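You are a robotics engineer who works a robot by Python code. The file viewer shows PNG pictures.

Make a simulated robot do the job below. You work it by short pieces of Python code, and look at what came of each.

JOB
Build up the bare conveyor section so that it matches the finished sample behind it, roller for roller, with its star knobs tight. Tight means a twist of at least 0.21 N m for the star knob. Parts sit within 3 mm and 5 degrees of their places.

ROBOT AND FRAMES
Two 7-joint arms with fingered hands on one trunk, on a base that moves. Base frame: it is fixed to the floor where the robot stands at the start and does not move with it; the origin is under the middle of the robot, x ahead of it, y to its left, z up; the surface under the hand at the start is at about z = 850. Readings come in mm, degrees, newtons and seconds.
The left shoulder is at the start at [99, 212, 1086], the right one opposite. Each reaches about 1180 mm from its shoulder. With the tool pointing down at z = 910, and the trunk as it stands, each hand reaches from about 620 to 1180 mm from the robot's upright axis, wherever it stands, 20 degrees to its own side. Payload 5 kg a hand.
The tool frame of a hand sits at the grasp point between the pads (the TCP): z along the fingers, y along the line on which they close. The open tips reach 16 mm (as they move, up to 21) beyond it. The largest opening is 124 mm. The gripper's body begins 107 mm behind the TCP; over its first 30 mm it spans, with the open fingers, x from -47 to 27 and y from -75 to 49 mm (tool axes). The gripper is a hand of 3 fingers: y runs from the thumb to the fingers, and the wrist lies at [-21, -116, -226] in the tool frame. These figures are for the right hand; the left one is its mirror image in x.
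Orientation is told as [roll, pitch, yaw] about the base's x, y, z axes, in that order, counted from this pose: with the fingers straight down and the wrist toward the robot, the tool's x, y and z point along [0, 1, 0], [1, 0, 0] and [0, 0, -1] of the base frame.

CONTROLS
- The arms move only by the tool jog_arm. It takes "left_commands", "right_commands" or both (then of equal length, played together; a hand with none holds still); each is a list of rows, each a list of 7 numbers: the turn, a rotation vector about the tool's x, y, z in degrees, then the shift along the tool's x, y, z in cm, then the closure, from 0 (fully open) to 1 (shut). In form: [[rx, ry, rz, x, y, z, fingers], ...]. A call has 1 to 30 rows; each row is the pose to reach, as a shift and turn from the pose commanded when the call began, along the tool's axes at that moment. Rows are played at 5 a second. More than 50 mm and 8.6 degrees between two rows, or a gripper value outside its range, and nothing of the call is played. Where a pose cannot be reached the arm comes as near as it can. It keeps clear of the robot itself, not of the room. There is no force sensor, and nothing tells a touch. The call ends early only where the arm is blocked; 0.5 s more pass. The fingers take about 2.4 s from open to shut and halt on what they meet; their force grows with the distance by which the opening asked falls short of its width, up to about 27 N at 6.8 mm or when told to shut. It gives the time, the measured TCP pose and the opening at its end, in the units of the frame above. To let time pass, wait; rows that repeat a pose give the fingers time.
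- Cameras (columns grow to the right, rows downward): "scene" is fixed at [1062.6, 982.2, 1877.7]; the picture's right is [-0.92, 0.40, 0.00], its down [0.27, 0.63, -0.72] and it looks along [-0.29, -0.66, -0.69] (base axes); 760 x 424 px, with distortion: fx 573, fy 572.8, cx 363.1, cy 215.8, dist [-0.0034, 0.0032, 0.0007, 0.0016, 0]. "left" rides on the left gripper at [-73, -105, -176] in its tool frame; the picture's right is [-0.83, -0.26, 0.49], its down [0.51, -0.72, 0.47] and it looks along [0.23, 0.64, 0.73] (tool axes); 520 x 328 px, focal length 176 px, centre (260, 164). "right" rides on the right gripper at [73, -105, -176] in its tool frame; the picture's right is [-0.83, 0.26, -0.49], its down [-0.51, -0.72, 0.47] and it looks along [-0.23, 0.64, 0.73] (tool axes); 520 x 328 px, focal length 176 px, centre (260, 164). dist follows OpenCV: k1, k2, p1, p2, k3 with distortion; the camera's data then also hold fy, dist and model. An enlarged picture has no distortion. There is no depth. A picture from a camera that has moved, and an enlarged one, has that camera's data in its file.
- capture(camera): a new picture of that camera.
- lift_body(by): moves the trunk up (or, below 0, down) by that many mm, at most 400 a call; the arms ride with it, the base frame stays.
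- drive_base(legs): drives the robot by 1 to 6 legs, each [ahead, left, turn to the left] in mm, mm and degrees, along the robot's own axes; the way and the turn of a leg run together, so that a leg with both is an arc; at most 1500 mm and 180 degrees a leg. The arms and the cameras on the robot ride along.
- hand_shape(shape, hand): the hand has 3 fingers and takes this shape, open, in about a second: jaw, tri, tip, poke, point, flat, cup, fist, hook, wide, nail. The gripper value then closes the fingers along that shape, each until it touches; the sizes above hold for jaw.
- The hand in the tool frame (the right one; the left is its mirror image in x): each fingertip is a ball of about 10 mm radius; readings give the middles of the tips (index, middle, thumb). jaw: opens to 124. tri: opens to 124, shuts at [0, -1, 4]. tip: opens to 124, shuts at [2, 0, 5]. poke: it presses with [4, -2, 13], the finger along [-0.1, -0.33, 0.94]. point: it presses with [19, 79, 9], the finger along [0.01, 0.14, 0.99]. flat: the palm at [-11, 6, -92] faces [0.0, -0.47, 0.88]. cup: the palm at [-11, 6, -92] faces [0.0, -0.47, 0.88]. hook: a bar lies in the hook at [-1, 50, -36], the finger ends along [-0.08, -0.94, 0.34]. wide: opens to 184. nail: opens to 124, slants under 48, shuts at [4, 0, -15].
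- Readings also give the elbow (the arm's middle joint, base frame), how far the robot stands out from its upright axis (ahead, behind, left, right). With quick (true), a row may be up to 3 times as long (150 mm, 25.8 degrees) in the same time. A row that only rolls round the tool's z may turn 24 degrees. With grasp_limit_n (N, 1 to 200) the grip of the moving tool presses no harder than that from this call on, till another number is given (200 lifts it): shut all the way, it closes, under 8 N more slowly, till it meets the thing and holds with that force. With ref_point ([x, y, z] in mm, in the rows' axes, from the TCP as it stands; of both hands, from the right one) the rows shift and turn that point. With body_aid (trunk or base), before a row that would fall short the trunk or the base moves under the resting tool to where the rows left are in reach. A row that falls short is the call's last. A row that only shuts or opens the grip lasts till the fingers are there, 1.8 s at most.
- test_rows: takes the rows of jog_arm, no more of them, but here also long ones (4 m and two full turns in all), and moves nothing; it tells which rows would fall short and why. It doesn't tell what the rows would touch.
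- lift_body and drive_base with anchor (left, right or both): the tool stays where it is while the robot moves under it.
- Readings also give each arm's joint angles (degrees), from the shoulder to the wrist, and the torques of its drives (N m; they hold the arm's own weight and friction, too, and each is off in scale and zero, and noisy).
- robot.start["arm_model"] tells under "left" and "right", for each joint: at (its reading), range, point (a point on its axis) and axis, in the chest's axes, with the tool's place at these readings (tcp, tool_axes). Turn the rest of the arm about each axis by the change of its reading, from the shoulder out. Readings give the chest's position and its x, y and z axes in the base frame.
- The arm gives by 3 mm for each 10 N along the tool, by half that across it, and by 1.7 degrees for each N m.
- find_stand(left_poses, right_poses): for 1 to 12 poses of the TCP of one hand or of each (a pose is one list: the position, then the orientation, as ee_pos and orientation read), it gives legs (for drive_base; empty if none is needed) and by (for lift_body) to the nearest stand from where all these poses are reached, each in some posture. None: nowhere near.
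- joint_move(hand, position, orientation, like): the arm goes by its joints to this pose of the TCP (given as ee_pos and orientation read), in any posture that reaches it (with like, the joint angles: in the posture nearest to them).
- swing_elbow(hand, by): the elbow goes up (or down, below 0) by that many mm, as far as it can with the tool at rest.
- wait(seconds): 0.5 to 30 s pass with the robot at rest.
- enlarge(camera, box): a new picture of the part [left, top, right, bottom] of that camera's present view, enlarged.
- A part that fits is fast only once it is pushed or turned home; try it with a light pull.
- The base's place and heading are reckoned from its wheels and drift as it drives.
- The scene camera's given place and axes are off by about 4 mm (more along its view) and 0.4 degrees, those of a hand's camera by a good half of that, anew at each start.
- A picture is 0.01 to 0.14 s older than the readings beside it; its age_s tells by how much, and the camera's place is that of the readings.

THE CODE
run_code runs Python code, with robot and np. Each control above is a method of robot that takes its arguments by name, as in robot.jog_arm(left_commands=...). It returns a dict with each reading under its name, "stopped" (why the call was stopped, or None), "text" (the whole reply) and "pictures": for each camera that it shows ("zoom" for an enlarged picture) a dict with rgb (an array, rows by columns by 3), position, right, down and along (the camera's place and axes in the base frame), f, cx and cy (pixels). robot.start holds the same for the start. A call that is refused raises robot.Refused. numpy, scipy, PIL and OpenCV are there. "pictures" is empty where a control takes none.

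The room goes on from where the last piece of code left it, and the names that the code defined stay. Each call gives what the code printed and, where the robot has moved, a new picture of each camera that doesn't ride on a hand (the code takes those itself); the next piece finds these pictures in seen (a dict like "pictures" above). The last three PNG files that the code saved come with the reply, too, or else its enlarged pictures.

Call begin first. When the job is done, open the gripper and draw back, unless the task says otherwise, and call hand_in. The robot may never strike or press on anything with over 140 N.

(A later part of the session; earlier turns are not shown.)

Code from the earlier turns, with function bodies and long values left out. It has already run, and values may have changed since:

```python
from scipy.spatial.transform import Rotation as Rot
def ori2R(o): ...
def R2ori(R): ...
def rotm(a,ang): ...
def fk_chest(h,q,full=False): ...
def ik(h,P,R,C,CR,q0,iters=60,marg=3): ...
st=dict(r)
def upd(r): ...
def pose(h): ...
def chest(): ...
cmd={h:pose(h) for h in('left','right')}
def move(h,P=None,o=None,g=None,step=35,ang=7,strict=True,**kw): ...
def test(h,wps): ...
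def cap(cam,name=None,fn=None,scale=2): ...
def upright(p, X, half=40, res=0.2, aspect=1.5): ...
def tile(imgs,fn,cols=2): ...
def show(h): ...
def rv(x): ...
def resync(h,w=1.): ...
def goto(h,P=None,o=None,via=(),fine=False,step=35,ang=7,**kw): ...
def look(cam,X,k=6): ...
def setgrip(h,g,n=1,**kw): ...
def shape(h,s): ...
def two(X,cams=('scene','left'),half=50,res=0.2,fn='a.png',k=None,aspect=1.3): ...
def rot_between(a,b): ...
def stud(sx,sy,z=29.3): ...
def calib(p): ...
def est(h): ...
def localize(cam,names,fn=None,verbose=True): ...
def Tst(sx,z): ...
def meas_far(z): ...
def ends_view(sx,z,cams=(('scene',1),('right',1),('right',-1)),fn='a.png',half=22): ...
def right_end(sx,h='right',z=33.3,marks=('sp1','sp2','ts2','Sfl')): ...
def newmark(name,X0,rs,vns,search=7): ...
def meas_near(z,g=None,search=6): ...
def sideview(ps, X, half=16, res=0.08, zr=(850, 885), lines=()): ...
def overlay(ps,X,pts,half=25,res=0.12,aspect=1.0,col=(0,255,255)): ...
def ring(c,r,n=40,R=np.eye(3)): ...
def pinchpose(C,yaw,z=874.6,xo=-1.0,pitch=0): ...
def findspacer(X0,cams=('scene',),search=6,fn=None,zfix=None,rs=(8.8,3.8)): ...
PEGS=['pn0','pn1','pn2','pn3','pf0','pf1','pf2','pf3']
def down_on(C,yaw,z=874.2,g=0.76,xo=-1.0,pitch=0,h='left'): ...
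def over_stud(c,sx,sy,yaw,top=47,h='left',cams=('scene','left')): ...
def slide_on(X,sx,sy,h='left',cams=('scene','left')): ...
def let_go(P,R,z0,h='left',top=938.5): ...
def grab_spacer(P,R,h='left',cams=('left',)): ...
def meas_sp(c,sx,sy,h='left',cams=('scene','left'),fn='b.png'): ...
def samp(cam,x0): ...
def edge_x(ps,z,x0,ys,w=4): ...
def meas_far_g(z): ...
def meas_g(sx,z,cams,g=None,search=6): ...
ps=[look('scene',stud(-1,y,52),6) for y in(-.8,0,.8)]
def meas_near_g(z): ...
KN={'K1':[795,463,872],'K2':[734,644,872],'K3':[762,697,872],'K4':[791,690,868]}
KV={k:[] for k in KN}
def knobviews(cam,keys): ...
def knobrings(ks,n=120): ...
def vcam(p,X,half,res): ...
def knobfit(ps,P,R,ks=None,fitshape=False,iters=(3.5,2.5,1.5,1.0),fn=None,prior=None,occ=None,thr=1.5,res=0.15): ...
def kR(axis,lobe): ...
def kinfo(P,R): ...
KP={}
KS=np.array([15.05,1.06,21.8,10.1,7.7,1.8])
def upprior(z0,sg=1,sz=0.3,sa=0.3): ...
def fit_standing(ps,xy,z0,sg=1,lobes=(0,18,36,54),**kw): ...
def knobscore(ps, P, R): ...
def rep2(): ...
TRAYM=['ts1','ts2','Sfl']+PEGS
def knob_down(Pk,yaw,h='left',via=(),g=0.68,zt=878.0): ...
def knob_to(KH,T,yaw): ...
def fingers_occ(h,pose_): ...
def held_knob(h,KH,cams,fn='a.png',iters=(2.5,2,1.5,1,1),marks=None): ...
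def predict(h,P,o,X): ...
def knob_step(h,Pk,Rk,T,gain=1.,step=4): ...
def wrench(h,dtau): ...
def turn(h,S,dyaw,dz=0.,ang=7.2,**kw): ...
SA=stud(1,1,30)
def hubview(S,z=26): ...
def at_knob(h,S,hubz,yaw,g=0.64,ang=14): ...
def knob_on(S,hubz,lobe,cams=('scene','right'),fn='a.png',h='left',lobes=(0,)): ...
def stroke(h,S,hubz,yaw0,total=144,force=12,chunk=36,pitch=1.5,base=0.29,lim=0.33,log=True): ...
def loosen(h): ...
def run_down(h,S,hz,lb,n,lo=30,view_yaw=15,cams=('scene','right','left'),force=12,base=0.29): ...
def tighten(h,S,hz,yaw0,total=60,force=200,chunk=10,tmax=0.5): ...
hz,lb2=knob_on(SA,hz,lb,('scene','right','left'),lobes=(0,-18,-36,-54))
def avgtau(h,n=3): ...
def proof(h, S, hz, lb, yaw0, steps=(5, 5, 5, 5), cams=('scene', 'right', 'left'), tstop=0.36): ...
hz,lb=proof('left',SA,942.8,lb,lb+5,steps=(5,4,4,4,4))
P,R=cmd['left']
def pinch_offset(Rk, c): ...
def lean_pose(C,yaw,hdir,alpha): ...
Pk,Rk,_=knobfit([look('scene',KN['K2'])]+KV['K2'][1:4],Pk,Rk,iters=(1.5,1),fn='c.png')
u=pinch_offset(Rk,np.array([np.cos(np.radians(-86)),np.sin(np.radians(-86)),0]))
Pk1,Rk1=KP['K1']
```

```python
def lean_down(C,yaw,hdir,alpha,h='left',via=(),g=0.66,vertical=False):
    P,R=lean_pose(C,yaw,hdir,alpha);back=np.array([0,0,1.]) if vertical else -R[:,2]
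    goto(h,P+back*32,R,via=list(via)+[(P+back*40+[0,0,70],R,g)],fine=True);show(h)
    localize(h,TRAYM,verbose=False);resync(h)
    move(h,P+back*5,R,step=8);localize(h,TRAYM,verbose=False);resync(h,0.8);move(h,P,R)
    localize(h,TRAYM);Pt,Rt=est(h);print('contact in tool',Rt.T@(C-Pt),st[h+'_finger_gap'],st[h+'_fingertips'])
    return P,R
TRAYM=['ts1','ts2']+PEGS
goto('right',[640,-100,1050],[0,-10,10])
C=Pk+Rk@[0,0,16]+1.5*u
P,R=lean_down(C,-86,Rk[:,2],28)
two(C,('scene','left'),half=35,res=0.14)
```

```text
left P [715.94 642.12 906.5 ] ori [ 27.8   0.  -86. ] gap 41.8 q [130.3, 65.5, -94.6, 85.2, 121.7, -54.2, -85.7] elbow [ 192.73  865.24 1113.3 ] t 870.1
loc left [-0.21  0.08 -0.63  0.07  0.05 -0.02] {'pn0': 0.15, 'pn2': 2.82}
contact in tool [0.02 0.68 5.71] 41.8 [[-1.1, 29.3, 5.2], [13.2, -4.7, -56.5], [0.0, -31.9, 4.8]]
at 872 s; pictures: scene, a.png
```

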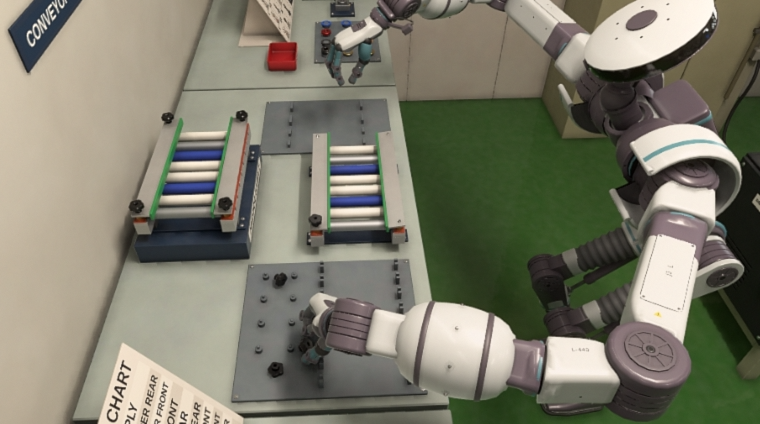

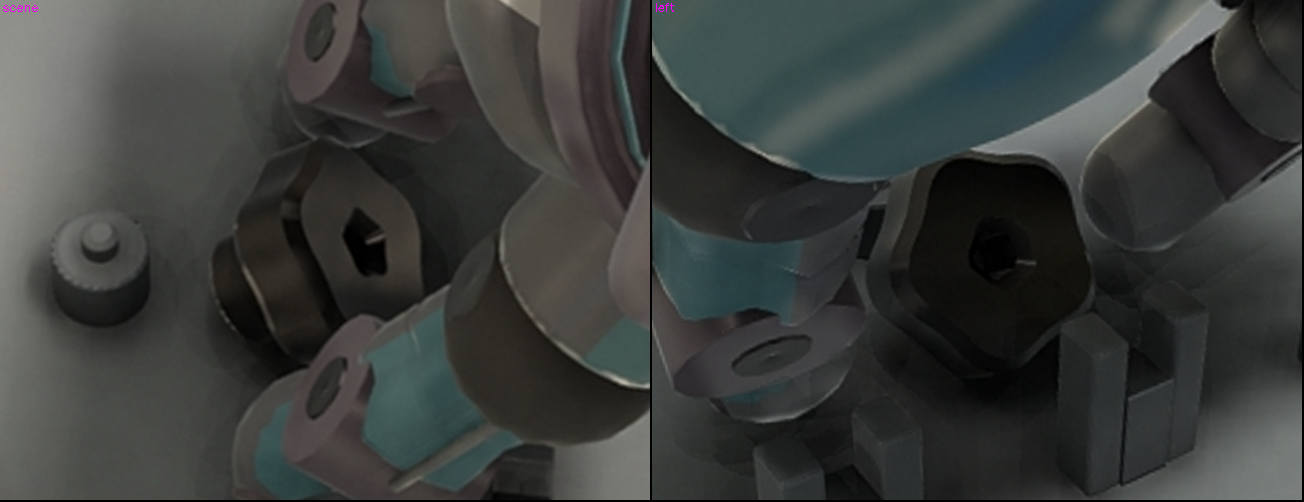

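```python
def pinch_lift(h,C,Pk,Rk,force=10,cams=('scene','left'),trim=0.8):
    Pt,Rt=est(h);e=Rt.T@(C-Pt)-[-1,0,4.4];P,R=cmd[h]
    if np.linalg.norm(e)>0.8: P=P+R@e*trim;move(h,P,R)
    setgrip(h,1,1,grasp_limit_n=force);setgrip(h,1,2);print(st[h+'_finger_gap'],st[h+'_fingertips'])
    localize(h,TRAYM,verbose=False);Pt,Rt=est(h);KH=(Rt.T@(Pk-Pt),Rt.T@Rk)
    move(h,P+[0,0,35],R,step=7);print(st[h+'_finger_gap'],st[h+'_fingertips'])
    P,R,KH=held_knob(h,KH,cams,marks=TRAYM,iters=(3.5,3,2,1.5,1));kinfo(P,R);return P,R,KH
def fingers_occ(h,pose_):
    P,R=pose_;t=np.array(st[h+'_fingertips']);o=[];sx=1 if h=='left' else -1
    for i,q in enumerate(t):
        if i==1 and q[2]<-30:
            for c in([13,-4,-57],[13,3,-36],[13,16,-38],[13,29,-40],[13,43,-41]):o.append((P+R@(np.array(c)*[sx,1,1]),12))
            continue
        d=np.array([0,-13,-23.]) if i==2 else np.array([0,11,-16.]) if i==0 else np.array([0,17,-12.])
        for s in(0,.35,.7,1):o.append((P+R@(q+s*d),11.5+2.5*s))
        o.append((P+R@(q+d+[0,np.sign(d[1])*4,-15]),14));o.append((P+R@(q+d+[0,np.sign(d[1])*9,-30]),15))
    for z,y,r_ in((-62,-50,17),(-85,-45,19),(-105,-40,21)):o.append((P+R@[0,y,z],r_))
    return o
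Pk,Rk,KH=pinch_lift('left',C,Pk,Rk)
```

```text
29.6 [[-1.7, 22.6, 4.5], [12.7, -3.7, -70.7], [0.1, -24.1, 3.4]]
29.6 [[-1.7, 22.6, 4.5], [11.7, -3.1, -70.7], [0.1, -24.1, 3.4]]
hub [743.86 639.81 896.94] tilt [-44.78  -2.98] in tool [ 2.32  1.8  20.32] [-22.92  -0.16]
hub end [743.86 639.81 896.94] head mid [731.35 638.98 906.89] axis az -176.2 el 38.4 lobe az 23.2
at 876 s; pictures: scene, a.png
```

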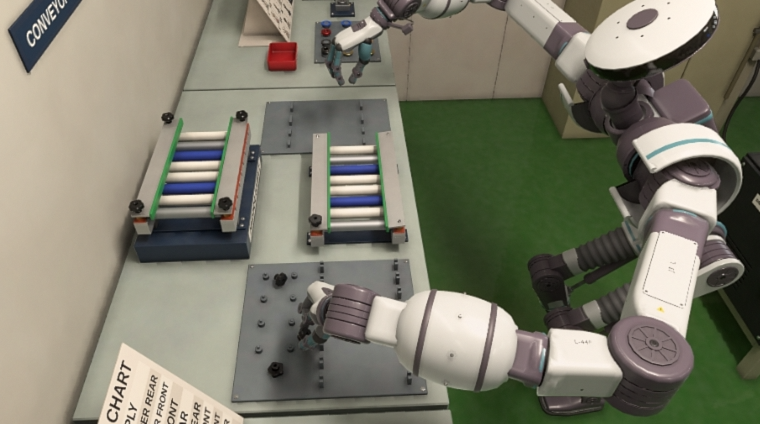

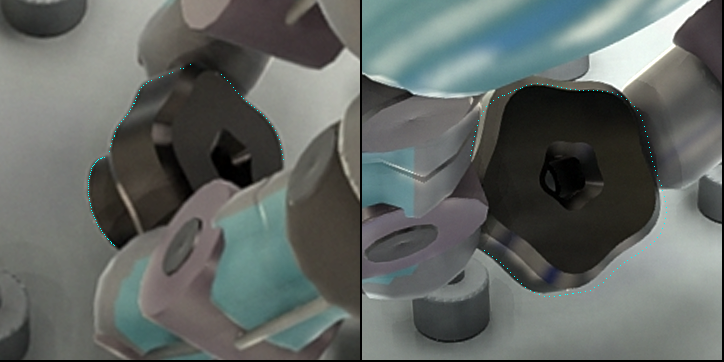

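```python
def upright_pose(h,KH,T,dyaw=0,R=None):
    R=cmd[h][1] if R is None else R;R=rv([0,0,dyaw])@rot_between(R@KH[1][:,2],np.array([0,0,1.]))@R
    return np.array(T,float)-R@KH[0],R
P,R=upright_pose('left',KH,[625,600,875],dyaw=15);print(R2ori(R))
P0=cmd['left'][0]
goto('left',P,R,via=[(P0+[0,0,40],None),(P+[0,0,60],R)],fine=True,ang=6);show('left')
Pk,Rk,KH=held_knob('left',KH,('scene','left'),marks=TRAYM,iters=(3.5,3,2,1.5,1));kinfo(Pk,Rk)
```

```text
[-23.58   0.16 -71.08]
left P [633.56 605.03 893.3 ] ori [-23.4   0.1 -71.2] gap 29.1 q [131.4, 55.4, -101.1, 69.8, 138.2, -83.3, -53.8] elbow [ 262.61  819.65 1125.  ] t 880.4
hub [629.14 602.96 876.  ] tilt [-1.24  1.28] in tool [ 3.4   0.29 18.05] [-23.47  -1.7 ]
hub end [629.14 602.96 876.  ] head mid [628.79 603.32 891.99] axis az 134.2 el 88.2 lobe az 32.8
at 880 s; pictures: scene, a.png
```

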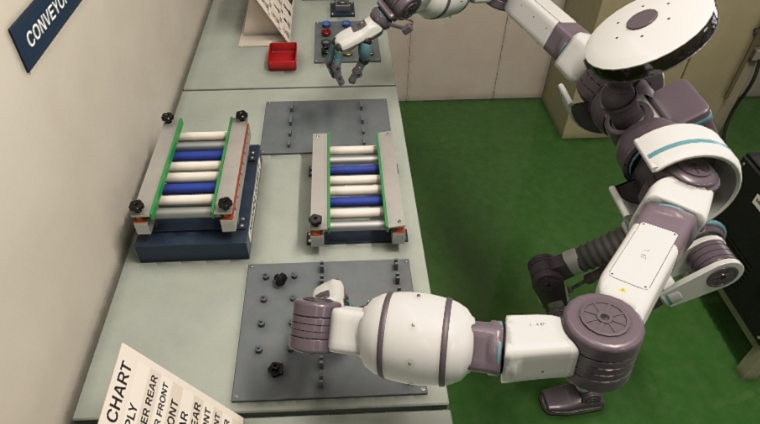

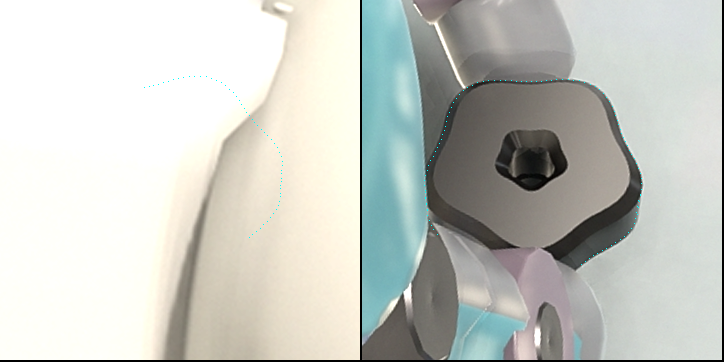

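```python
def set_down(h,dz,g=0.62,back=None):
    P,R=cmd[h];move(h,P+[0,0,-dz+4],R,step=5);t0=np.array(st[h+'_joint torques']);move(h,P+[0,0,-dz],R,step=2)
    print('force',wrench(h,st[h+'_joint torques']-t0)[:3])
    setgrip(h,g,2);P,R=cmd[h];b=-R[:,2] if back is None else np.array(back,float)
    move(h,P+b*30,R,step=8);move(h,P+b*40+[0,0,60],R)
set_down('left',17)
goto('left',[600,700,990],[0,10,20]);localize('left',TRAYM)
ps=[look(c,[628,603,872]) for c in('scene','left')]
tile([upright(p,[628,603,872],30,0.15) for p in ps],'a.png')
```

```text
force [-0.4   0.35  0.16]
STOPPED None err 6.798276317796564 0.18894331166808712
left P [647.99 609.29 904.4 ] ori [-23.4   0.1 -71.1] gap 48.1 q [130.9, 53.7, -99.2, 66.0, 137.7, -85.7, -54.1] elbow [ 273.26  810.03 1125.6 ] t 884.8
Traceback (most recent call last):
  File "code126", line 7, in <module>
    set_down('left',17)
    ~~~~~~~~^^^^^^^^^^^
  File "code126", line 6, in set_down
    move(h,P+b*30,R,step=8);move(h,P+b*40+[0,0,60],R)
    ~~~~^^^^^^^^^^^^^^^^^^^
  File "code8", line 50, in move
    return play(h,path(h,[(P,o,g)],step,ang),strict,**kw)
  File "code14", line 14, in play
    if strict: raise Stop(r['stopped'])
               ^^^^^^^^^^^^^^^^^^^^^^^^
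Stop: None
at 885 s; pictures: scene
```

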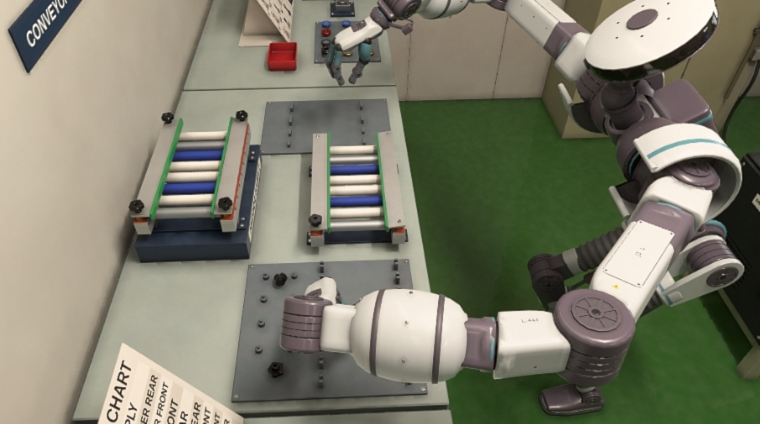

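```python
print(st['text'])
P,R=cmd['left'];move('left',P+[0,0,70],R,tol=10);show('left')
goto('left',[600,700,990],[0,10,20]);show('left');localize('left',TRAYM)
ps=[look(c,[628,603,872]) for c in('scene','left')]
tile([upright(p,[628,603,872],30,0.15) for p in ps],'a.png')
```

```text
clock: 884.8
left_ee_pos: [823.3, 336.6, 904.4]
left_orientation: [-23.4, 0.1, -92.1]
left_finger_gap: 48.1
left_shape: tip
left_fingertips: [[0.3, 33.0, 5.1], [12.0, -4.5, -57.5], [0.0, -35.7, 2.8]]
left_joint angles: [130.9, 53.7, -99.2, 66.0, 137.7, -85.7, -54.1]
left_joint torques: [38.8, -2.85, 18.01, -1.46, 1.13, -0.08, 0.25]
left_elbow: [545.4, 658.3, 1125.6]
right_ee_pos: [558.2, -321.9, 1051.5]
right_orientation: [0.1, -9.9, -10.8]
right_finger_gap: 12.1
right_shape: tri
right_fingertips: [[11.8, 16.2, 5.1], [-13.2, 15.5, 4.1], [0.3, -17.1, 4.1]]
right_joint angles: [148.5, 70.3, -98.0, 112.2, -104.2, 60.5, -142.6]
right_joint torques: [26.6, -9.99, 19.99, -4.22, -0.48, -1.43, 0.17]
right_elbow: [-11.0, -439.8, 1172.7]
left joints allow a turn about the tool's z of: [40.0, -200.0]
trunk travel left (down, up): [-290.0, 273.0]
robot x, y, heading: [-40.5, 265.6, -20.8]
stands out: [893.0, 295.0, 674.0, 734.0]
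chest position: [34.4, 235.0, 1111.3]
chest axes: [[0.7609, -0.2902, -0.5803], [0.3564, 0.9343, 0.0001], [0.5422, -0.2069, 0.8144]]
left P [645.73 612.38 973.9 ] ori [-23.4   0.2 -71. ] gap 48.1 q [134.2, 53.5, -96.4, 65.2, 137.2, -90.5, -50.2] elbow [ 272.45  807.68 1144.  ] t 886.3
left P [600.19 695.59 990.6 ] ori [-0.5  9.8 20. ] gap 48.1 q [148.1, 72.3, -102.7, 104.1, 77.9, -79.9, 52.3] elbow [ 132.36  890.8  1166.8 ] t 889.6
loc left [ 0.19  0.31  0.04 -0.03 -0.02  0.11] {'ts2': 0.24, 'pn0': 0.08, 'pn1': 0.11, 'pn2': 0.04, 'pn3': 0.07, 'pf0': 0.04, 'pf1': 0.08, 'pf2': 0.19, 'pf3': 0.06}
at 890 s; pictures: scene, a.png
```

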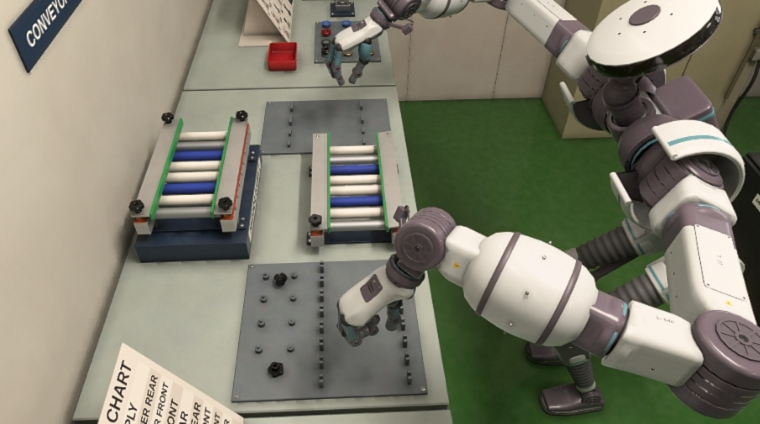

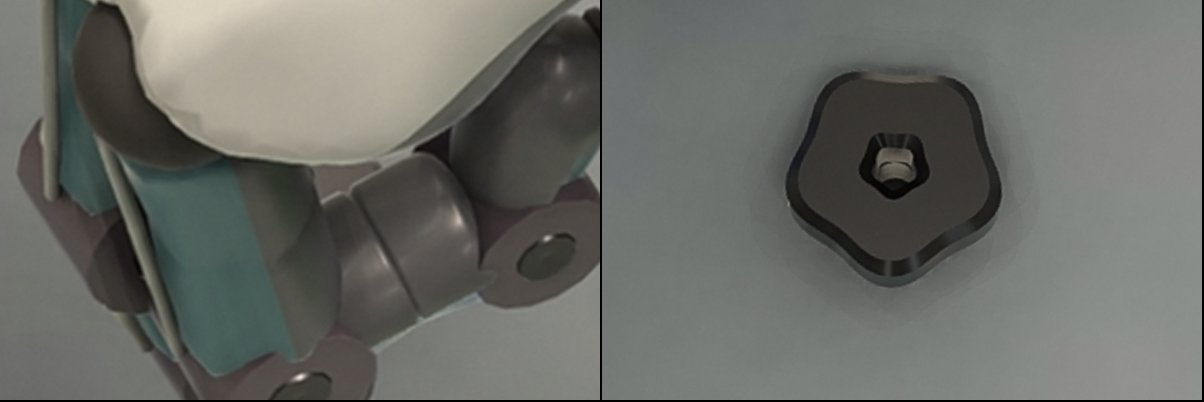

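```python
P2,R2=fit_standing([ps[1]],[629,604],858.2);kinfo(P2,R2);KP['K2']=(P2,R2)
Pk,Rk=KP['K1'];Pk,Rk,_=knobfit([look('scene',KN['K1'])]+KV['K1'][1:4],Pk,Rk,iters=(1.5,1),fn='c.png');kinfo(Pk,Rk)
C=Pk+Rk@[0,0,16]+[0,0,0.5]
P,R=lean_pose(C,53.6,Rk[:,2],48)
Q=rotm(Rk[:,2],11);R=Q@R;print('tool y',R[:,1])
P=C-R@[-1,0,4.4]
KHp=(R.T@(Pk-P),R.T@Rk)
Pf,Rf=upright_pose('left',KHp,[640,680,858],R=R);yf=R2ori(Rf)[2];Pf,Rf=upright_pose('left',KHp,[640,680,858],dyaw=-80-yf,R=R);print(R2ori(R),R2ori(Rf))
resync('left');test('left',[(P+[0,0,80],R),(P,R),(P+[0,0,80],R),(Pf+[0,0,80],Rf),(Pf,Rf)])
Cc,CR=chest()
q,ok=ik('left',P,R,Cc,CR,st['left_joint angles'],200);print(q,ok,CR@fk_chest('left',q,True)[2][3]+Cc)
q,ok=ik('left',Pf,Rf,Cc,CR,[130.3,65.5,-94.6,85.2,121.7,-54.2,-85.7],200);print(q,ok,CR@fk_chest('left',q,True)[2][3]+Cc)
```

```text
hub end [631.87 604.09 858.22] head mid [631.87 604.1  874.22] axis az 125.6 el 90.0 lobe az 32.8
hub end [807.26 457.09 874.21] head mid [794.38 466.58 874.17] axis az 143.6 el -0.1 lobe az 53.8
tool y [ 0.58  0.79 -0.19]
[-48.    11.    53.58] [ 42.12  -0.   -80.  ]
every row is in reach
left fingertips at the last pose, as now bent (base frame): [[837.0, 375.0, 873.0], [812.0, 417.0, 927.0], [848.0, 442.0, 874.0]]
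[ 126.67   53.11 -101.38  101.29   41.29  -54.03  142.8 ] True [ 275.6   805.81 1109.42]
[126.42  81.44 -97.37 104.91 110.79 -33.38 -84.09] True [  66.5   911.63 1105.56]
at 890 s; pictures: scene, c.png
```

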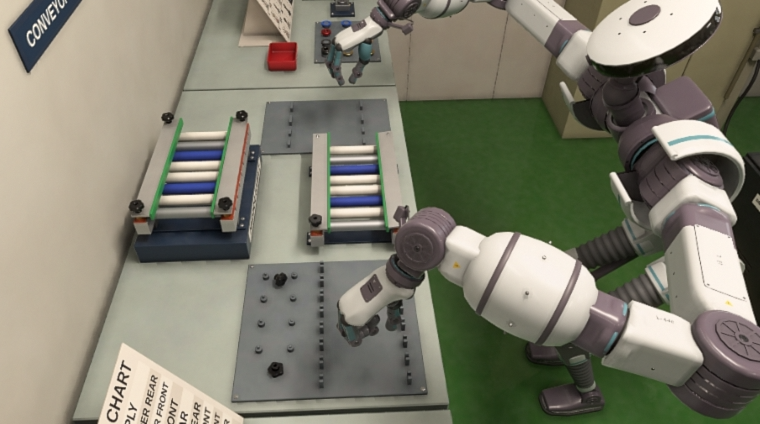

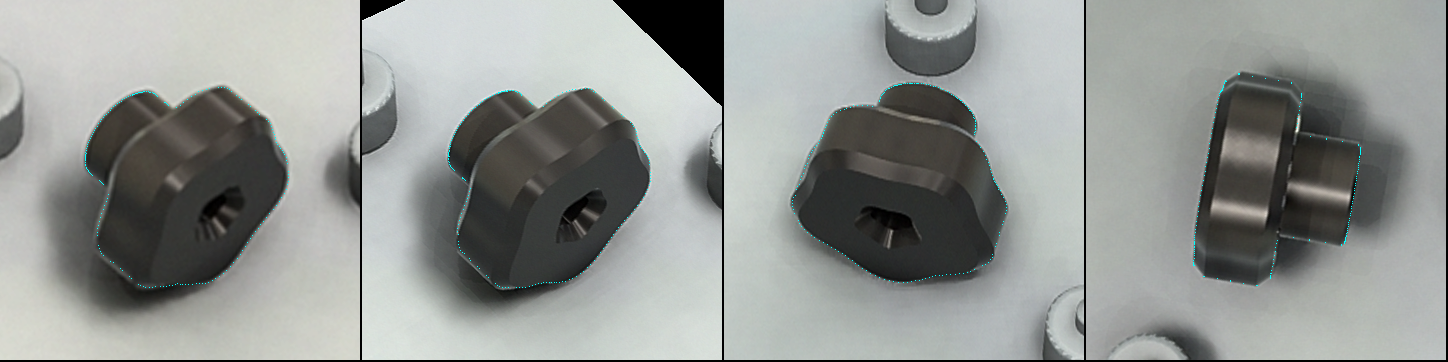

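```python
def pose_down(C,R,h='left',via=(),g=0.66,back=(0,0,1.)):
    P=C-R@[-1,0,4.4];back=np.array(back,float)
    goto(h,P+back*34,R,via=list(via)+[(P+back*40+[0,0,70],R,g)],fine=True);show(h)
    localize(h,TRAYM,verbose=False);resync(h)
    move(h,P+back*5,R,step=8);localize(h,TRAYM,verbose=False);resync(h,0.8);move(h,P,R)
    localize(h,TRAYM);Pt,Rt=est(h);print('contact in tool',Rt.T@(C-Pt),st[h+'_finger_gap'],st[h+'_fingertips'])
    return P,R
P,R=pose_down(C,R,g=0.67)
two(C,('scene','left'),half=35,res=0.14)
```

```text
left P [791.2 470.6 911.6] ori [-47.9  10.7  54.1] gap 41.5 q [129.3, 53.4, -100.7, 102.1, 44.0, -56.2, 141.2] elbow [ 273.82  804.67 1122.3 ] t 894.3
loc left [-0.02  0.29 -0.39  0.02  0.03 -0.02] {'ts2': 0.05, 'pn3': 0.12, 'pf0': 0.06, 'pf3': 0.15}
contact in tool [0.18 0.39 5.96] 41.5 [[-0.5, 29.9, 5.6], [12.0, -4.5, -57.5], [-0.4, -30.9, 2.7]]
at 896 s; pictures: scene, a.png
```

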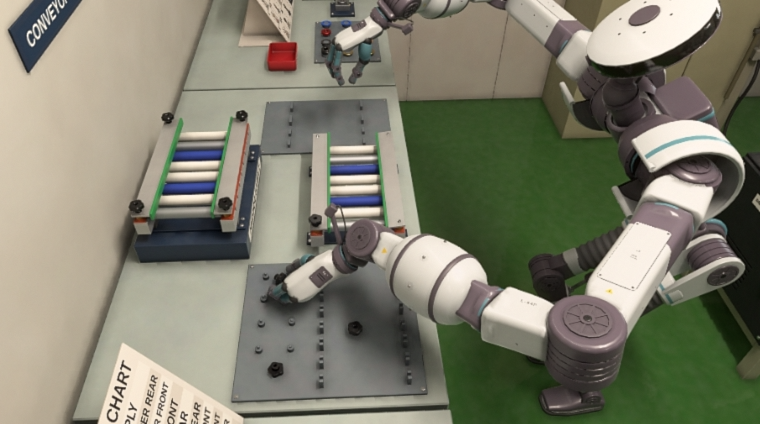

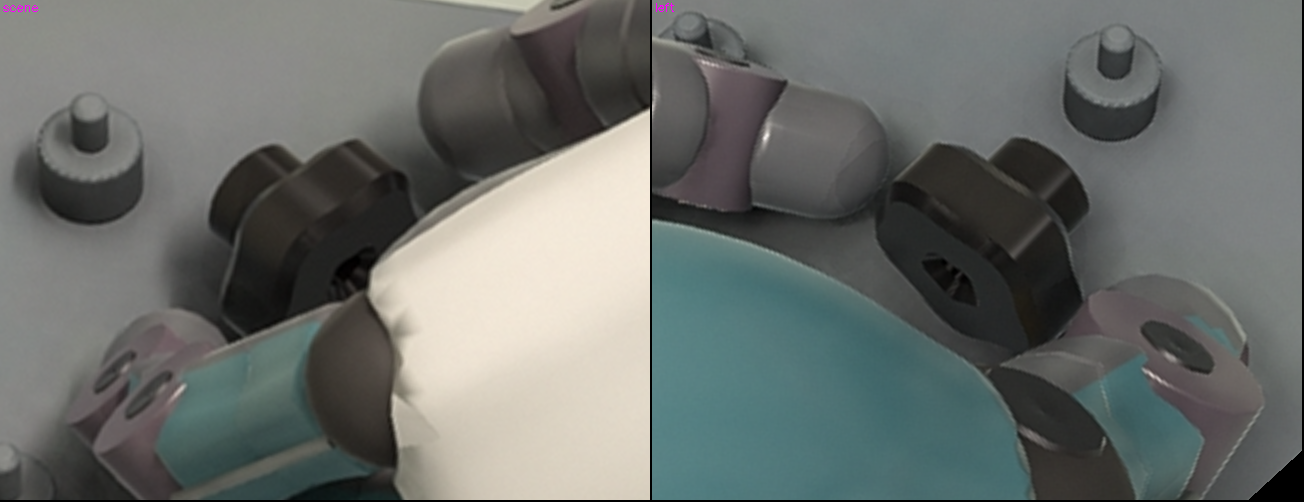

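```python
Pk,Rk,KH=pinch_lift('left',C,Pk,Rk,trim=0.4)
```

```text
27.7 [[-2.4, 23.2, 5.0], [12.2, -3.2, -70.7], [0.1, -24.2, 2.8]]
27.9 [[-2.4, 23.2, 5.0], [12.0, -3.1, -69.2], [0.2, -25.5, 3.4]]
hub [806.04 455.74 907.49] tilt [-45.41  34.94] in tool [-11.59  -0.57  17.63] [38.34  1.1 ]
hub end [806.04 455.74 907.49] head mid [793.36 465.5  907.48] axis az 142.4 el -0.0 lobe az 52.5
at 900 s; pictures: scene, a.png
```

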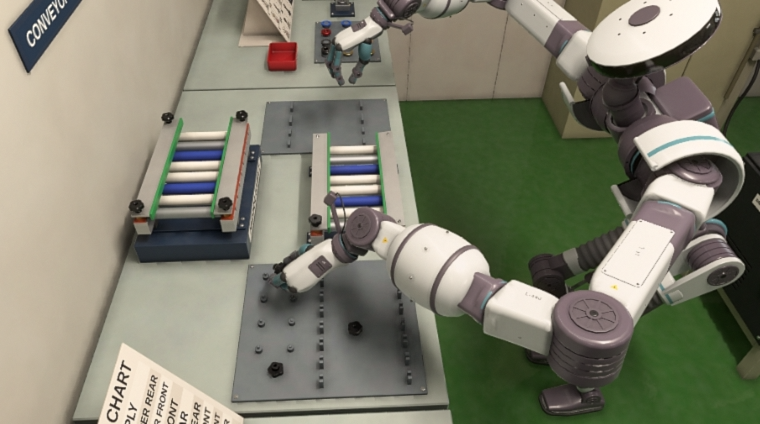

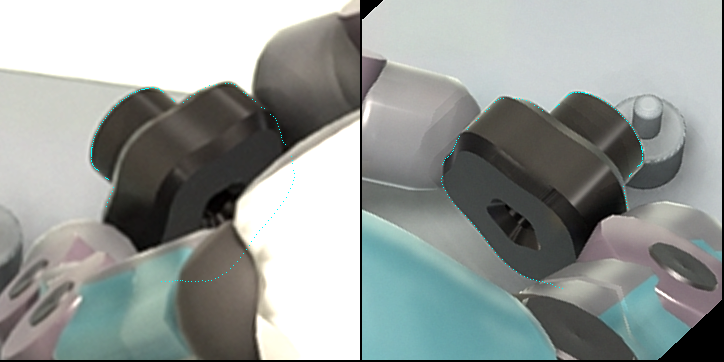

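```python
def flip_pose(KH,T,yaw):
    Pf,Rf=upright_pose('left',KH,T);return upright_pose('left',KH,T,dyaw=yaw-R2ori(Rf)[2])
Pf,Rf=flip_pose(KH,[650,690,876],-75);print(R2ori(Rf))
P0=cmd['left'][0]
goto('left',Pf,Rf,via=[(P0+[0,20,70],None),([720,580,985],[0,0,-10]),(Pf+[0,0,70],Rf)],fine=True,ang=7);show('left');print(Pf)
Pk,Rk,KH=held_knob('left',KH,('scene','left'),marks=TRAYM,iters=(3.5,3,2,1.5,1));kinfo(Pk,Rk)
```

```text
[ 42.01  -1.1  -75.  ]
left P [647.58 690.43 895.4 ] ori [ 42.5  -0.9 -75.1] gap 26.5 q [123.4, 81.5, -92.2, 105.1, 104.0, -33.1, -74.7] elbow [  67.05  915.   1101.3 ] t 907.9
[646.96 689.01 896.87]
hub [650.63 691.8  874.26] tilt [-0.46 -0.45] in tool [-11.99  -0.94  18.5 ] [38.29  1.19]
hub end [650.63 691.8  874.26] head mid [650.5  691.68 890.26] axis az -136.1 el 89.4 lobe az 1.8
at 908 s; pictures: scene, a.png
```

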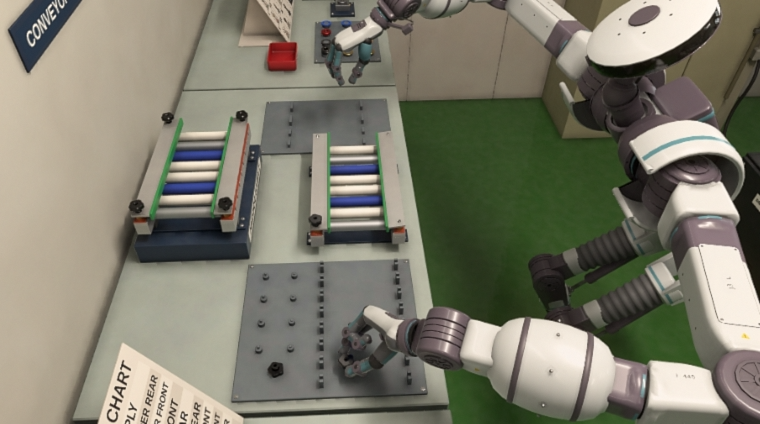

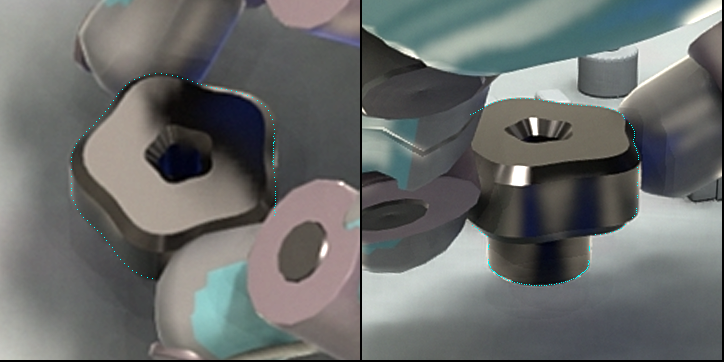

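```python
def set_down(h,dz,g=0.62,back=None):
    P,R=cmd[h];move(h,P+[0,0,-dz+4],R,step=5,tol=9);t0=np.array(st[h+'_joint torques']);move(h,P+[0,0,-dz],R,step=2,tol=9)
    print('force',wrench(h,st[h+'_joint torques']-t0)[:3])
    setgrip(h,g,2,tol=9);P,R=cmd[h];b=np.array([0,0,1.]) if back is None else np.array(back,float)
    move(h,P+b*30,R,step=8,tol=10);move(h,P+b*40+[0,0,60],R,tol=10)
set_down('left',16.6)
goto('left',[680,760,990],[0,15,0]);shape('left','tri');localize('left',TRAYM)
for k,xy in(('K1',[650.6,691.8]),('K2',[631.9,604.1])):
    ps=[look('left',[*xy,872])];P,R=fit_standing(ps,xy,858.2);knobfit(ps,P,R,iters=(1,),prior=upprior(858.2),fn='a.png' if k=='K1' else 'b.png');kinfo(P,R);KP[k]=(P,R)
```

```text
force [-0.16  0.05 -0.51]
loc left [-0.32 -0.58 -0.24 -0.06  0.06 -0.02] {'ts2': 0.06, 'pn0': 0.09, 'pn1': 0.16, 'pn2': 0.01, 'pn3': 0.09, 'pf0': 0.07, 'pf1': 0.17, 'pf2': 0.13, 'pf3': 0.09}
hub end [650.37 692.21 858.44] head mid [650.37 692.21 874.44] axis az 74.5 el 90.0 lobe az 1.7
hub end [631.43 603.98 858.26] head mid [631.43 603.98 874.26] axis az -12.4 el 90.0 lobe az 32.5
at 918 s; pictures: scene, a.png, b.png
```

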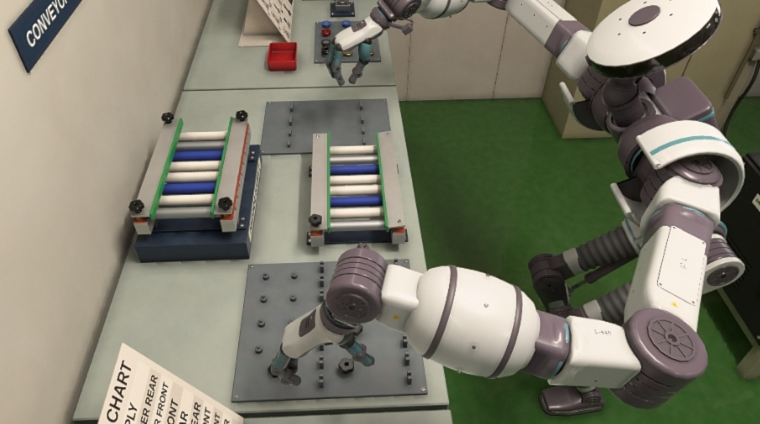

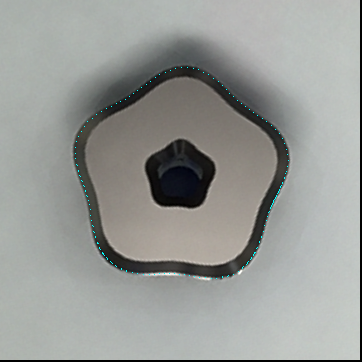

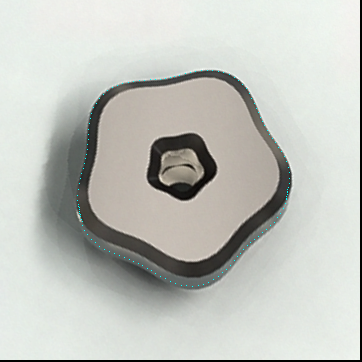

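```python
import inspect
print(KP)
p=cap('scene',fn='s.png')
```

```text
{'K1': (array([650.37, 692.21, 858.44]), array([[ 1.  , -0.03,  0.  ],
       [ 0.03,  1.  ,  0.  ],
       [-0.  , -0.  ,  1.  ]])), 'K2': (array([631.43, 603.98, 858.26]), array([[ 0.84, -0.54,  0.  ],
       [ 0.54,  0.84, -0.  ],
       [-0.  ,  0.  ,  1.  ]])), 'K3': (array([761.08, 697.23, 858.29]), array([[ 0.9 , -0.44, -0.  ],
       [ 0.44,  0.9 ,  0.  ],
       [ 0.  , -0.  ,  1.  ]])), 'K4': (array([790.8 , 690.58, 880.18]), array([[ 0.99,  0.1 ,  0.  ],
       [ 0.1 , -0.99, -0.  ],
       [ 0.  ,  0.  , -1.  ]]))}
at 918 s; pictures: s.png
```

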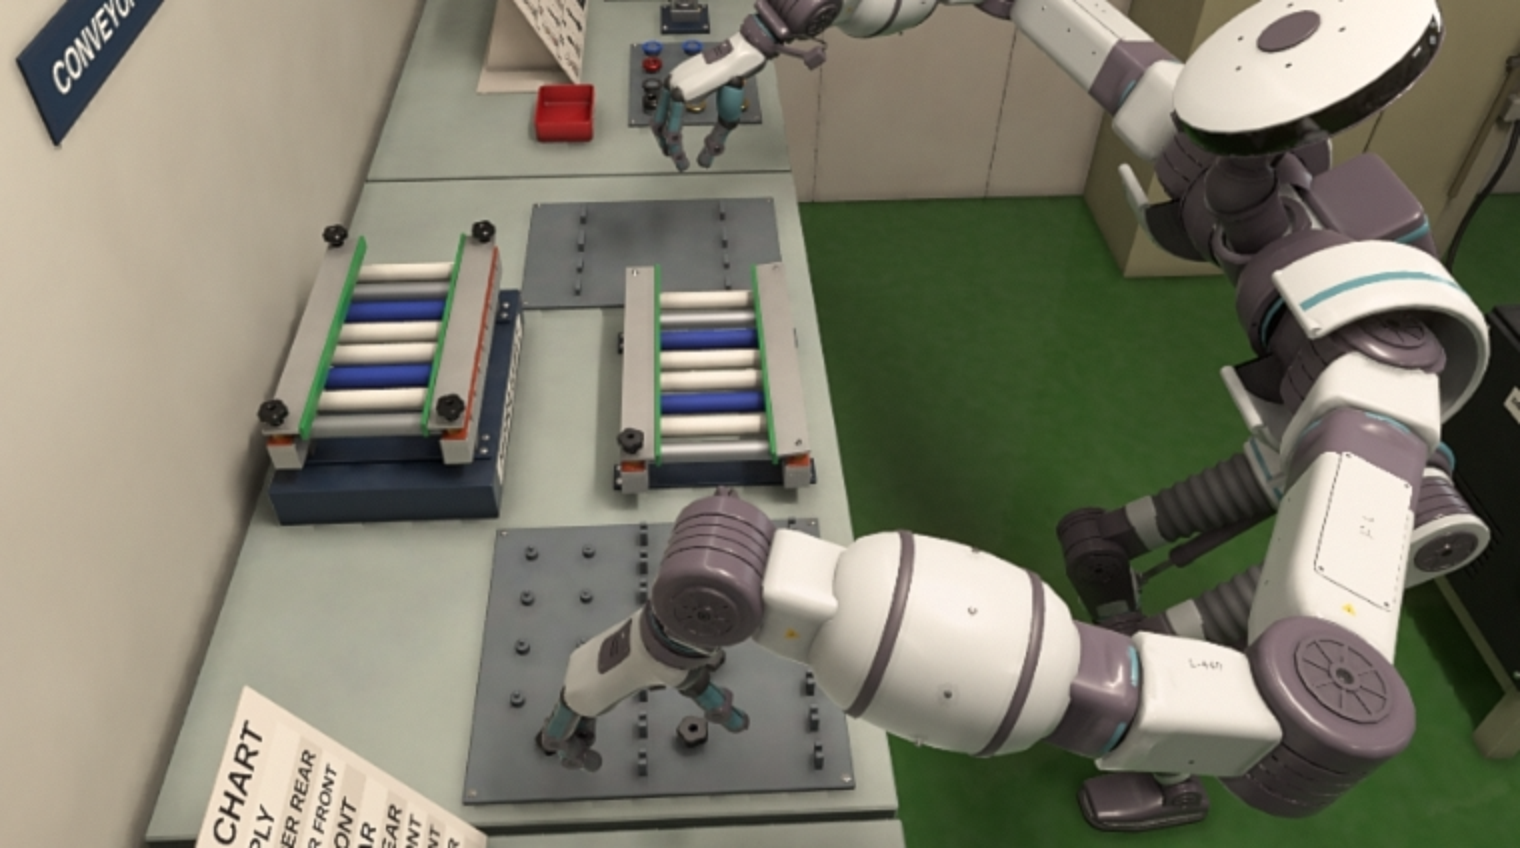

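```python
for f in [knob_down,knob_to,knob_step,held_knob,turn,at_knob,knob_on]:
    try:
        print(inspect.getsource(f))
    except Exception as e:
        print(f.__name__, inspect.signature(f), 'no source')
show()
```

```text
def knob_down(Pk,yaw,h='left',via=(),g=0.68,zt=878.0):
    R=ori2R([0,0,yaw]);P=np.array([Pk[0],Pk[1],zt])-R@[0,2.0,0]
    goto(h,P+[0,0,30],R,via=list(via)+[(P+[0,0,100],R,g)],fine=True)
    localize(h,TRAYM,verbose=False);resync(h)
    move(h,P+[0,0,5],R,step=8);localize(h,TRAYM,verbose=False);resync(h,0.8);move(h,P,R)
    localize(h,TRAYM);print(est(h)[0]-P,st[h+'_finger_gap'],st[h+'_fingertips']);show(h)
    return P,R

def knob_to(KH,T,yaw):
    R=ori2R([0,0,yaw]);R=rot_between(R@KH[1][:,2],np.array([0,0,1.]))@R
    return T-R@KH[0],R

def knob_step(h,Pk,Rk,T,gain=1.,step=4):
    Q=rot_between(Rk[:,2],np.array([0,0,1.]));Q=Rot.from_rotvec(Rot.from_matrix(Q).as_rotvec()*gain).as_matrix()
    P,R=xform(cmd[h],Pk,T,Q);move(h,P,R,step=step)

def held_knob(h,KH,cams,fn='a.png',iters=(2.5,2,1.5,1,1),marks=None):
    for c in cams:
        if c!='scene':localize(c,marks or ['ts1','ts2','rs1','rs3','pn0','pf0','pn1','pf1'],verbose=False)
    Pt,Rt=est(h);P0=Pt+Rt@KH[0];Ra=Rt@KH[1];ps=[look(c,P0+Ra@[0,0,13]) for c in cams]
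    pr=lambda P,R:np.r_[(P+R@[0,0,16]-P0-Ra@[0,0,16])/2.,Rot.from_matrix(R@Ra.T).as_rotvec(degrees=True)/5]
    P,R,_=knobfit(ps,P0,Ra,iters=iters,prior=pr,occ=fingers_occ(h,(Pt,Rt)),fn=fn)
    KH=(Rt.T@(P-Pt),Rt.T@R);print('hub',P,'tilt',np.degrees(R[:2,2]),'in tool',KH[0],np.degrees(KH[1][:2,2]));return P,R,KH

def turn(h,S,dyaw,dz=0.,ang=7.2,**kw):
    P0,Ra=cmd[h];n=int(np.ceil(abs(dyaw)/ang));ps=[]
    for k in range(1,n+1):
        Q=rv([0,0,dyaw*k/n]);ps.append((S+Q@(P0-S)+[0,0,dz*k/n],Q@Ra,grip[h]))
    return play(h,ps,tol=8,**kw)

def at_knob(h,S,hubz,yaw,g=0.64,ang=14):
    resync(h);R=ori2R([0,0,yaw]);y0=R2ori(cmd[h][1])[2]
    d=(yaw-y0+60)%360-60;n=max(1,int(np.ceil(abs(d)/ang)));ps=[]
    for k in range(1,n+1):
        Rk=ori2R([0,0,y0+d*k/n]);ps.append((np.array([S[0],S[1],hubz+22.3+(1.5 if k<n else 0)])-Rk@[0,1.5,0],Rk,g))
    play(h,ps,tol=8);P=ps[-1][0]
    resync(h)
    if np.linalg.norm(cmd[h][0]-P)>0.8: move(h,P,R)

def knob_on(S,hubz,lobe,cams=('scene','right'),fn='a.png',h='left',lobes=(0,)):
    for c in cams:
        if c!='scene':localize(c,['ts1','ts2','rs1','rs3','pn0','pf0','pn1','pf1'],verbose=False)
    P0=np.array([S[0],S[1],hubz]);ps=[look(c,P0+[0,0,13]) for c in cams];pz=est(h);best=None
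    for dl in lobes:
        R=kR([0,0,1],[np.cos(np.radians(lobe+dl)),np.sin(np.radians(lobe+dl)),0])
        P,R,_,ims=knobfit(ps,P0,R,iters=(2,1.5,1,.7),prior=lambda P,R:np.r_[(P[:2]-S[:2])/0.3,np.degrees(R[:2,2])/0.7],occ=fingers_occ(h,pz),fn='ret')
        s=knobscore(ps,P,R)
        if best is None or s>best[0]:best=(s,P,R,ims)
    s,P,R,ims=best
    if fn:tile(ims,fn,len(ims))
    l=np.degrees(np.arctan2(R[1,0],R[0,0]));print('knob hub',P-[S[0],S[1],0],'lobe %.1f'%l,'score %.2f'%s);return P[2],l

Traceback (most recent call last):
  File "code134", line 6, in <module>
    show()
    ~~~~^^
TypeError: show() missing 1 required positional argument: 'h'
at 918 s; pictures: none, as the robot has not moved
```

```python
show('left');show('right')
C,CR=chest()
for sx,sy in [(-1,1),(1,-1),(-1,-1)]:
    S=stud(sx,sy,45);out=[];q=np.array(st['left_joint angles']) if 'left_joint angles' in st else None
    if q is None: print([k for k in st.keys()]);break
    for yaw in range(0,131,15):
        q,ok=ik('left',S,ori2R([0,0,yaw]),C,CR,q);out.append((yaw,ok,int(q[6])))
    print(sx,sy,out);out=[];q=np.array(st['left_joint angles'])
    for yaw in range(0,-151,-15):
        q,ok=ik('left',S,ori2R([0,0,yaw]),C,CR,q);out.append((yaw,ok,int(q[6])))
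    print(out)
S=stud(-1,1,35)
for P,o in [([526,108,1005],[0,-35,38]),([600,108,1005],[0,-35,55]),([660,120,1005],[0,-35,70]),([560,108,1005],[0,-35,45])]:
    print(P,o,predict('right',P,o,S),ik('right',np.array(P,float),ori2R(o),C,CR,np.array(st['right_joint angles'])))
```

```text
left P [682.07 762.15 986.6 ] ori [ 0. 15. -0.] gap 119.3 q [131.5, 63.8, -83.6, 78.4, 84.9, -81.3, 14.6] elbow [ 202.67  857.48 1140.9 ] t 918.1
right P [ 636.35 -100.42 1051.6 ] ori [ 0.1 -9.9 10.2] gap 12.1 q [146.6, 70.4, -97.0, 112.3, -104.9, 60.2, -142.5] elbow [ 148.83 -417.28 1172.5 ] t 918.1
-1 1 [(0, True, 77), (15, True, 92), (30, True, 107), (45, True, 122), (60, True, 138), (75, True, 152), (90, True, 164), (105, True, 168), (120, False, 169)]
[(0, True, 77), (-15, True, 60), (-30, True, 42), (-45, True, 22), (-60, True, 1), (-75, True, -18), (-90, True, -36), (-105, True, -51), (-120, True, -64), (-135, True, -76), (-150, True, -87)]
1 -1 [(0, True, 74), (15, True, 86), (30, True, 97), (45, True, 107), (60, True, 116), (75, True, 126), (90, False, 138), (105, False, 151), (120, False, 164)]
[(0, True, 74), (-15, True, 59), (-30, True, 42), (-45, True, 22), (-60, True, 1), (-75, True, -20), (-90, True, -39), (-105, True, -58), (-120, True, -77), (-135, False, -101), (-150, False, -113)]
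-1 -1 [(0, True, 95), (15, True, 108), (30, True, 120), (45, True, 135), (60, True, 147), (75, True, 158), (90, True, 168), (105, True, 168), (120, False, 169)]
[(0, True, 95), (-15, True, 82), (-30, True, 66), (-45, True, 49), (-60, True, 30), (-75, True, 8), (-90, True, -12), (-105, True, -31), (-120, True, -47), (-135, True, -62), (-150, True, -75)]
[526, 108, 1005] [0, -35, 38] (array([148.87, 129.05]), array([ 333.34,   51.77, 1091.22]), 386, 21) (array([ 133.21,   73.35,  -96.32,  136.81, -141.22,   30.38, -121.91]), True)
[600, 108, 1005] [0, -35, 55] (array([147.88, 126.16]), array([ 432.2 ,   -2.1 , 1091.22]), 398, 20) (array([ 167.  ,   58.47, -139.98,  117.67, -150.93,   -7.18, -108.27]), True)
[660, 120, 1005] [0, -35, 70] (array([150.9 , 124.25]), array([ 526.41,  -29.78, 1091.22]), 414, 19) (array([ 162.4 ,   46.71, -141.79,   98.98, -152.34,  -32.35, -107.39]), True)
[560, 108, 1005] [0, -35, 45] (array([146.56, 127.86]), array([ 375.63,   28.71, 1091.22]), 387, 21) (array([ 133.48,   71.19,  -97.12,  128.83, -122.76,   20.91, -142.52]), True)
at 918 s; pictures: none, as the robot has not moved
```

```python
Pk,Rk=KP['K2']
P,R=knob_down(Pk,yaw=32.5,via=[([650,680,1000],[0,0,20],0.68)])
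ps=[look(c,Pk+[0,0,13]) for c in ('scene','left')]
P1,R1,_=knobfit(ps,Pk,Rk,iters=(2.5,1.5,1,1),prior=upprior(858.2),occ=fingers_occ('left',est('left')),fn='a.png');kinfo(P1,R1)
Pt,Rt=est('left');print(Rt.T@(P1+[0,0,20]-Pt))
```

```text
loc left [-0.2  -0.36  0.43 -0.    0.02 -0.03] {'ts2': 0.1, 'pn0': 0.1, 'pn1': 0.17, 'pn2': 0.3, 'pn3': 0.48, 'pf0': 0.18, 'pf1': 0.17, 'pf2': 0.16, 'pf3': 0.03}
[-0.63 -0.97  0.89] 38.2 [[-12.4, 30.3, 5.3], [11.8, 28.7, 5.0], [0.2, -30.2, 4.1]]
left P [629.41 602.16 877.6 ] ori [-0.  -0.3 32.6] gap 38.2 q [123.7, 64.6, -89.6, 112.8, 52.2, -84.1, 82.8] elbow [ 196.22  862.83 1109.3 ] t 923.6
hub end [631.35 603.91 857.91] head mid [631.35 603.9  873.91] axis az -109.1 el 89.9 lobe az 34.1
[0.46 2.95 1.  ]
at 924 s; pictures: scene, a.png
```

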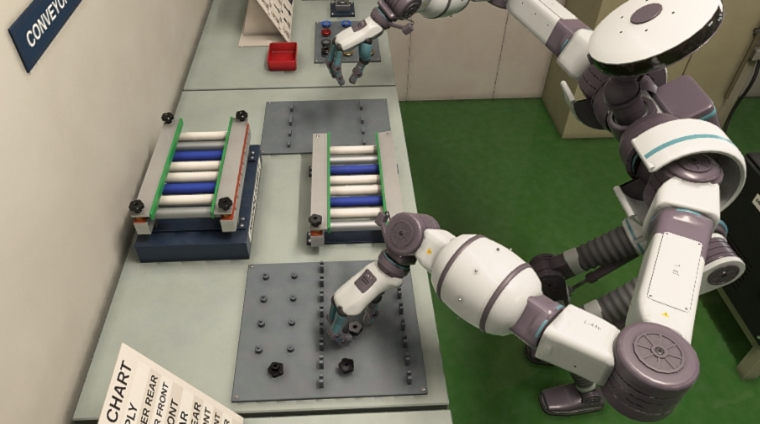

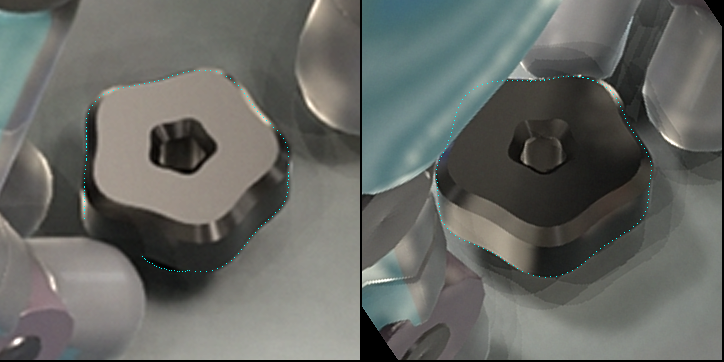

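```python
Pk,Rk=P1,R1
Pc,Rc=cmd['left'];move('left',Pc+Rc@[0.4,0.8,0.9],Rc)
setgrip('left',1,1,grasp_limit_n=12);setgrip('left',1,2);print(st['left_finger_gap'],st['left_fingertips'])
localize('left',TRAYM,verbose=False);Pt,Rt=est('left');KH=(Rt.T@(Pk-Pt),Rt.T@Rk);print(KH[0])
Pc,Rc=cmd['left'];move('left',Pc+[0,0,30],Rc,step=8);print(st['left_finger_gap'])
Pk,Rk,KH=held_knob('left',KH,('scene','left'),marks=TRAYM)
```

```text
22.8 [[-13.7, 21.8, 4.6], [12.4, 22.2, 4.9], [-0.1, -22.1, 3.5]]
[-0.19  1.19 19.79]
22.8
hub [630.72 605.25 888.91] tilt [-0.18  0.44] in tool [-0.73  1.69 19.33] [0.5  0.42]
at 927 s; pictures: scene, a.png
```

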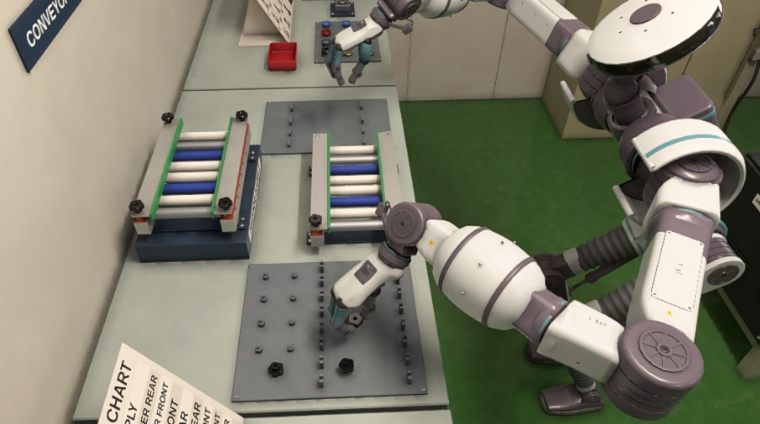

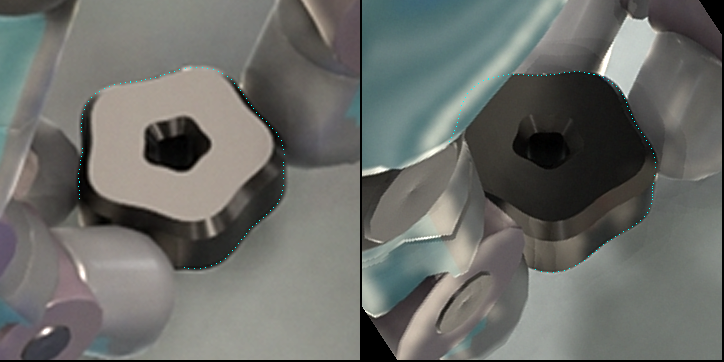

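```python
Pc,Rc=cmd['left'];move('left',[Pc[0],Pc[1],1015],Rc)
goto('right',[560,100,1010],[0,-35,45],via=[([600,0,1050],[0,-25,30])]);show('right')
P,R=knob_to(KH,stud(-1,1,42),30)
goto('left',P,R,via=[([P[0],P[1],1015],R)],fine=True);show('left')
Pk,Rk,KH=held_knob('left',KH,('scene','right','left'));print(stud(-1,1), Pk-stud(-1,1))
ims=[]
for c in('scene','right','left'):
    p=look(c,stud(-1,1,38));ims.append(vcam(p,stud(-1,1,38),35,0.17)['rgb'])
tile(ims,'b.png',3)
```

```text
right P [ 560.46  100.64 1003.7 ] ori [ -0.1 -34.9  44.9] gap 12.1 q [129.5, 72.0, -93.0, 128.7, -120.4, 21.6, -145.9] elbow [ 145.72 -424.26 1120.7 ] t 930.9
left P [520.22 359.51 980.6 ] ori [ 0.6 -0.8 29.9] gap 23.1 q [140.8, 43.9, -93.3, 127.4, 68.2, -103.7, 108.6] elbow [ 315.95  751.01 1200.9 ] t 935.3
hub [520.56 361.4  962.43] tilt [ 0.67 -1.89] in tool [ 0.26  1.64 18.79] [-1.32  0.46]
[521.12 360.76 949.29] [-0.56  0.64 13.13]
at 935 s; pictures: scene, a.png, b.png
```

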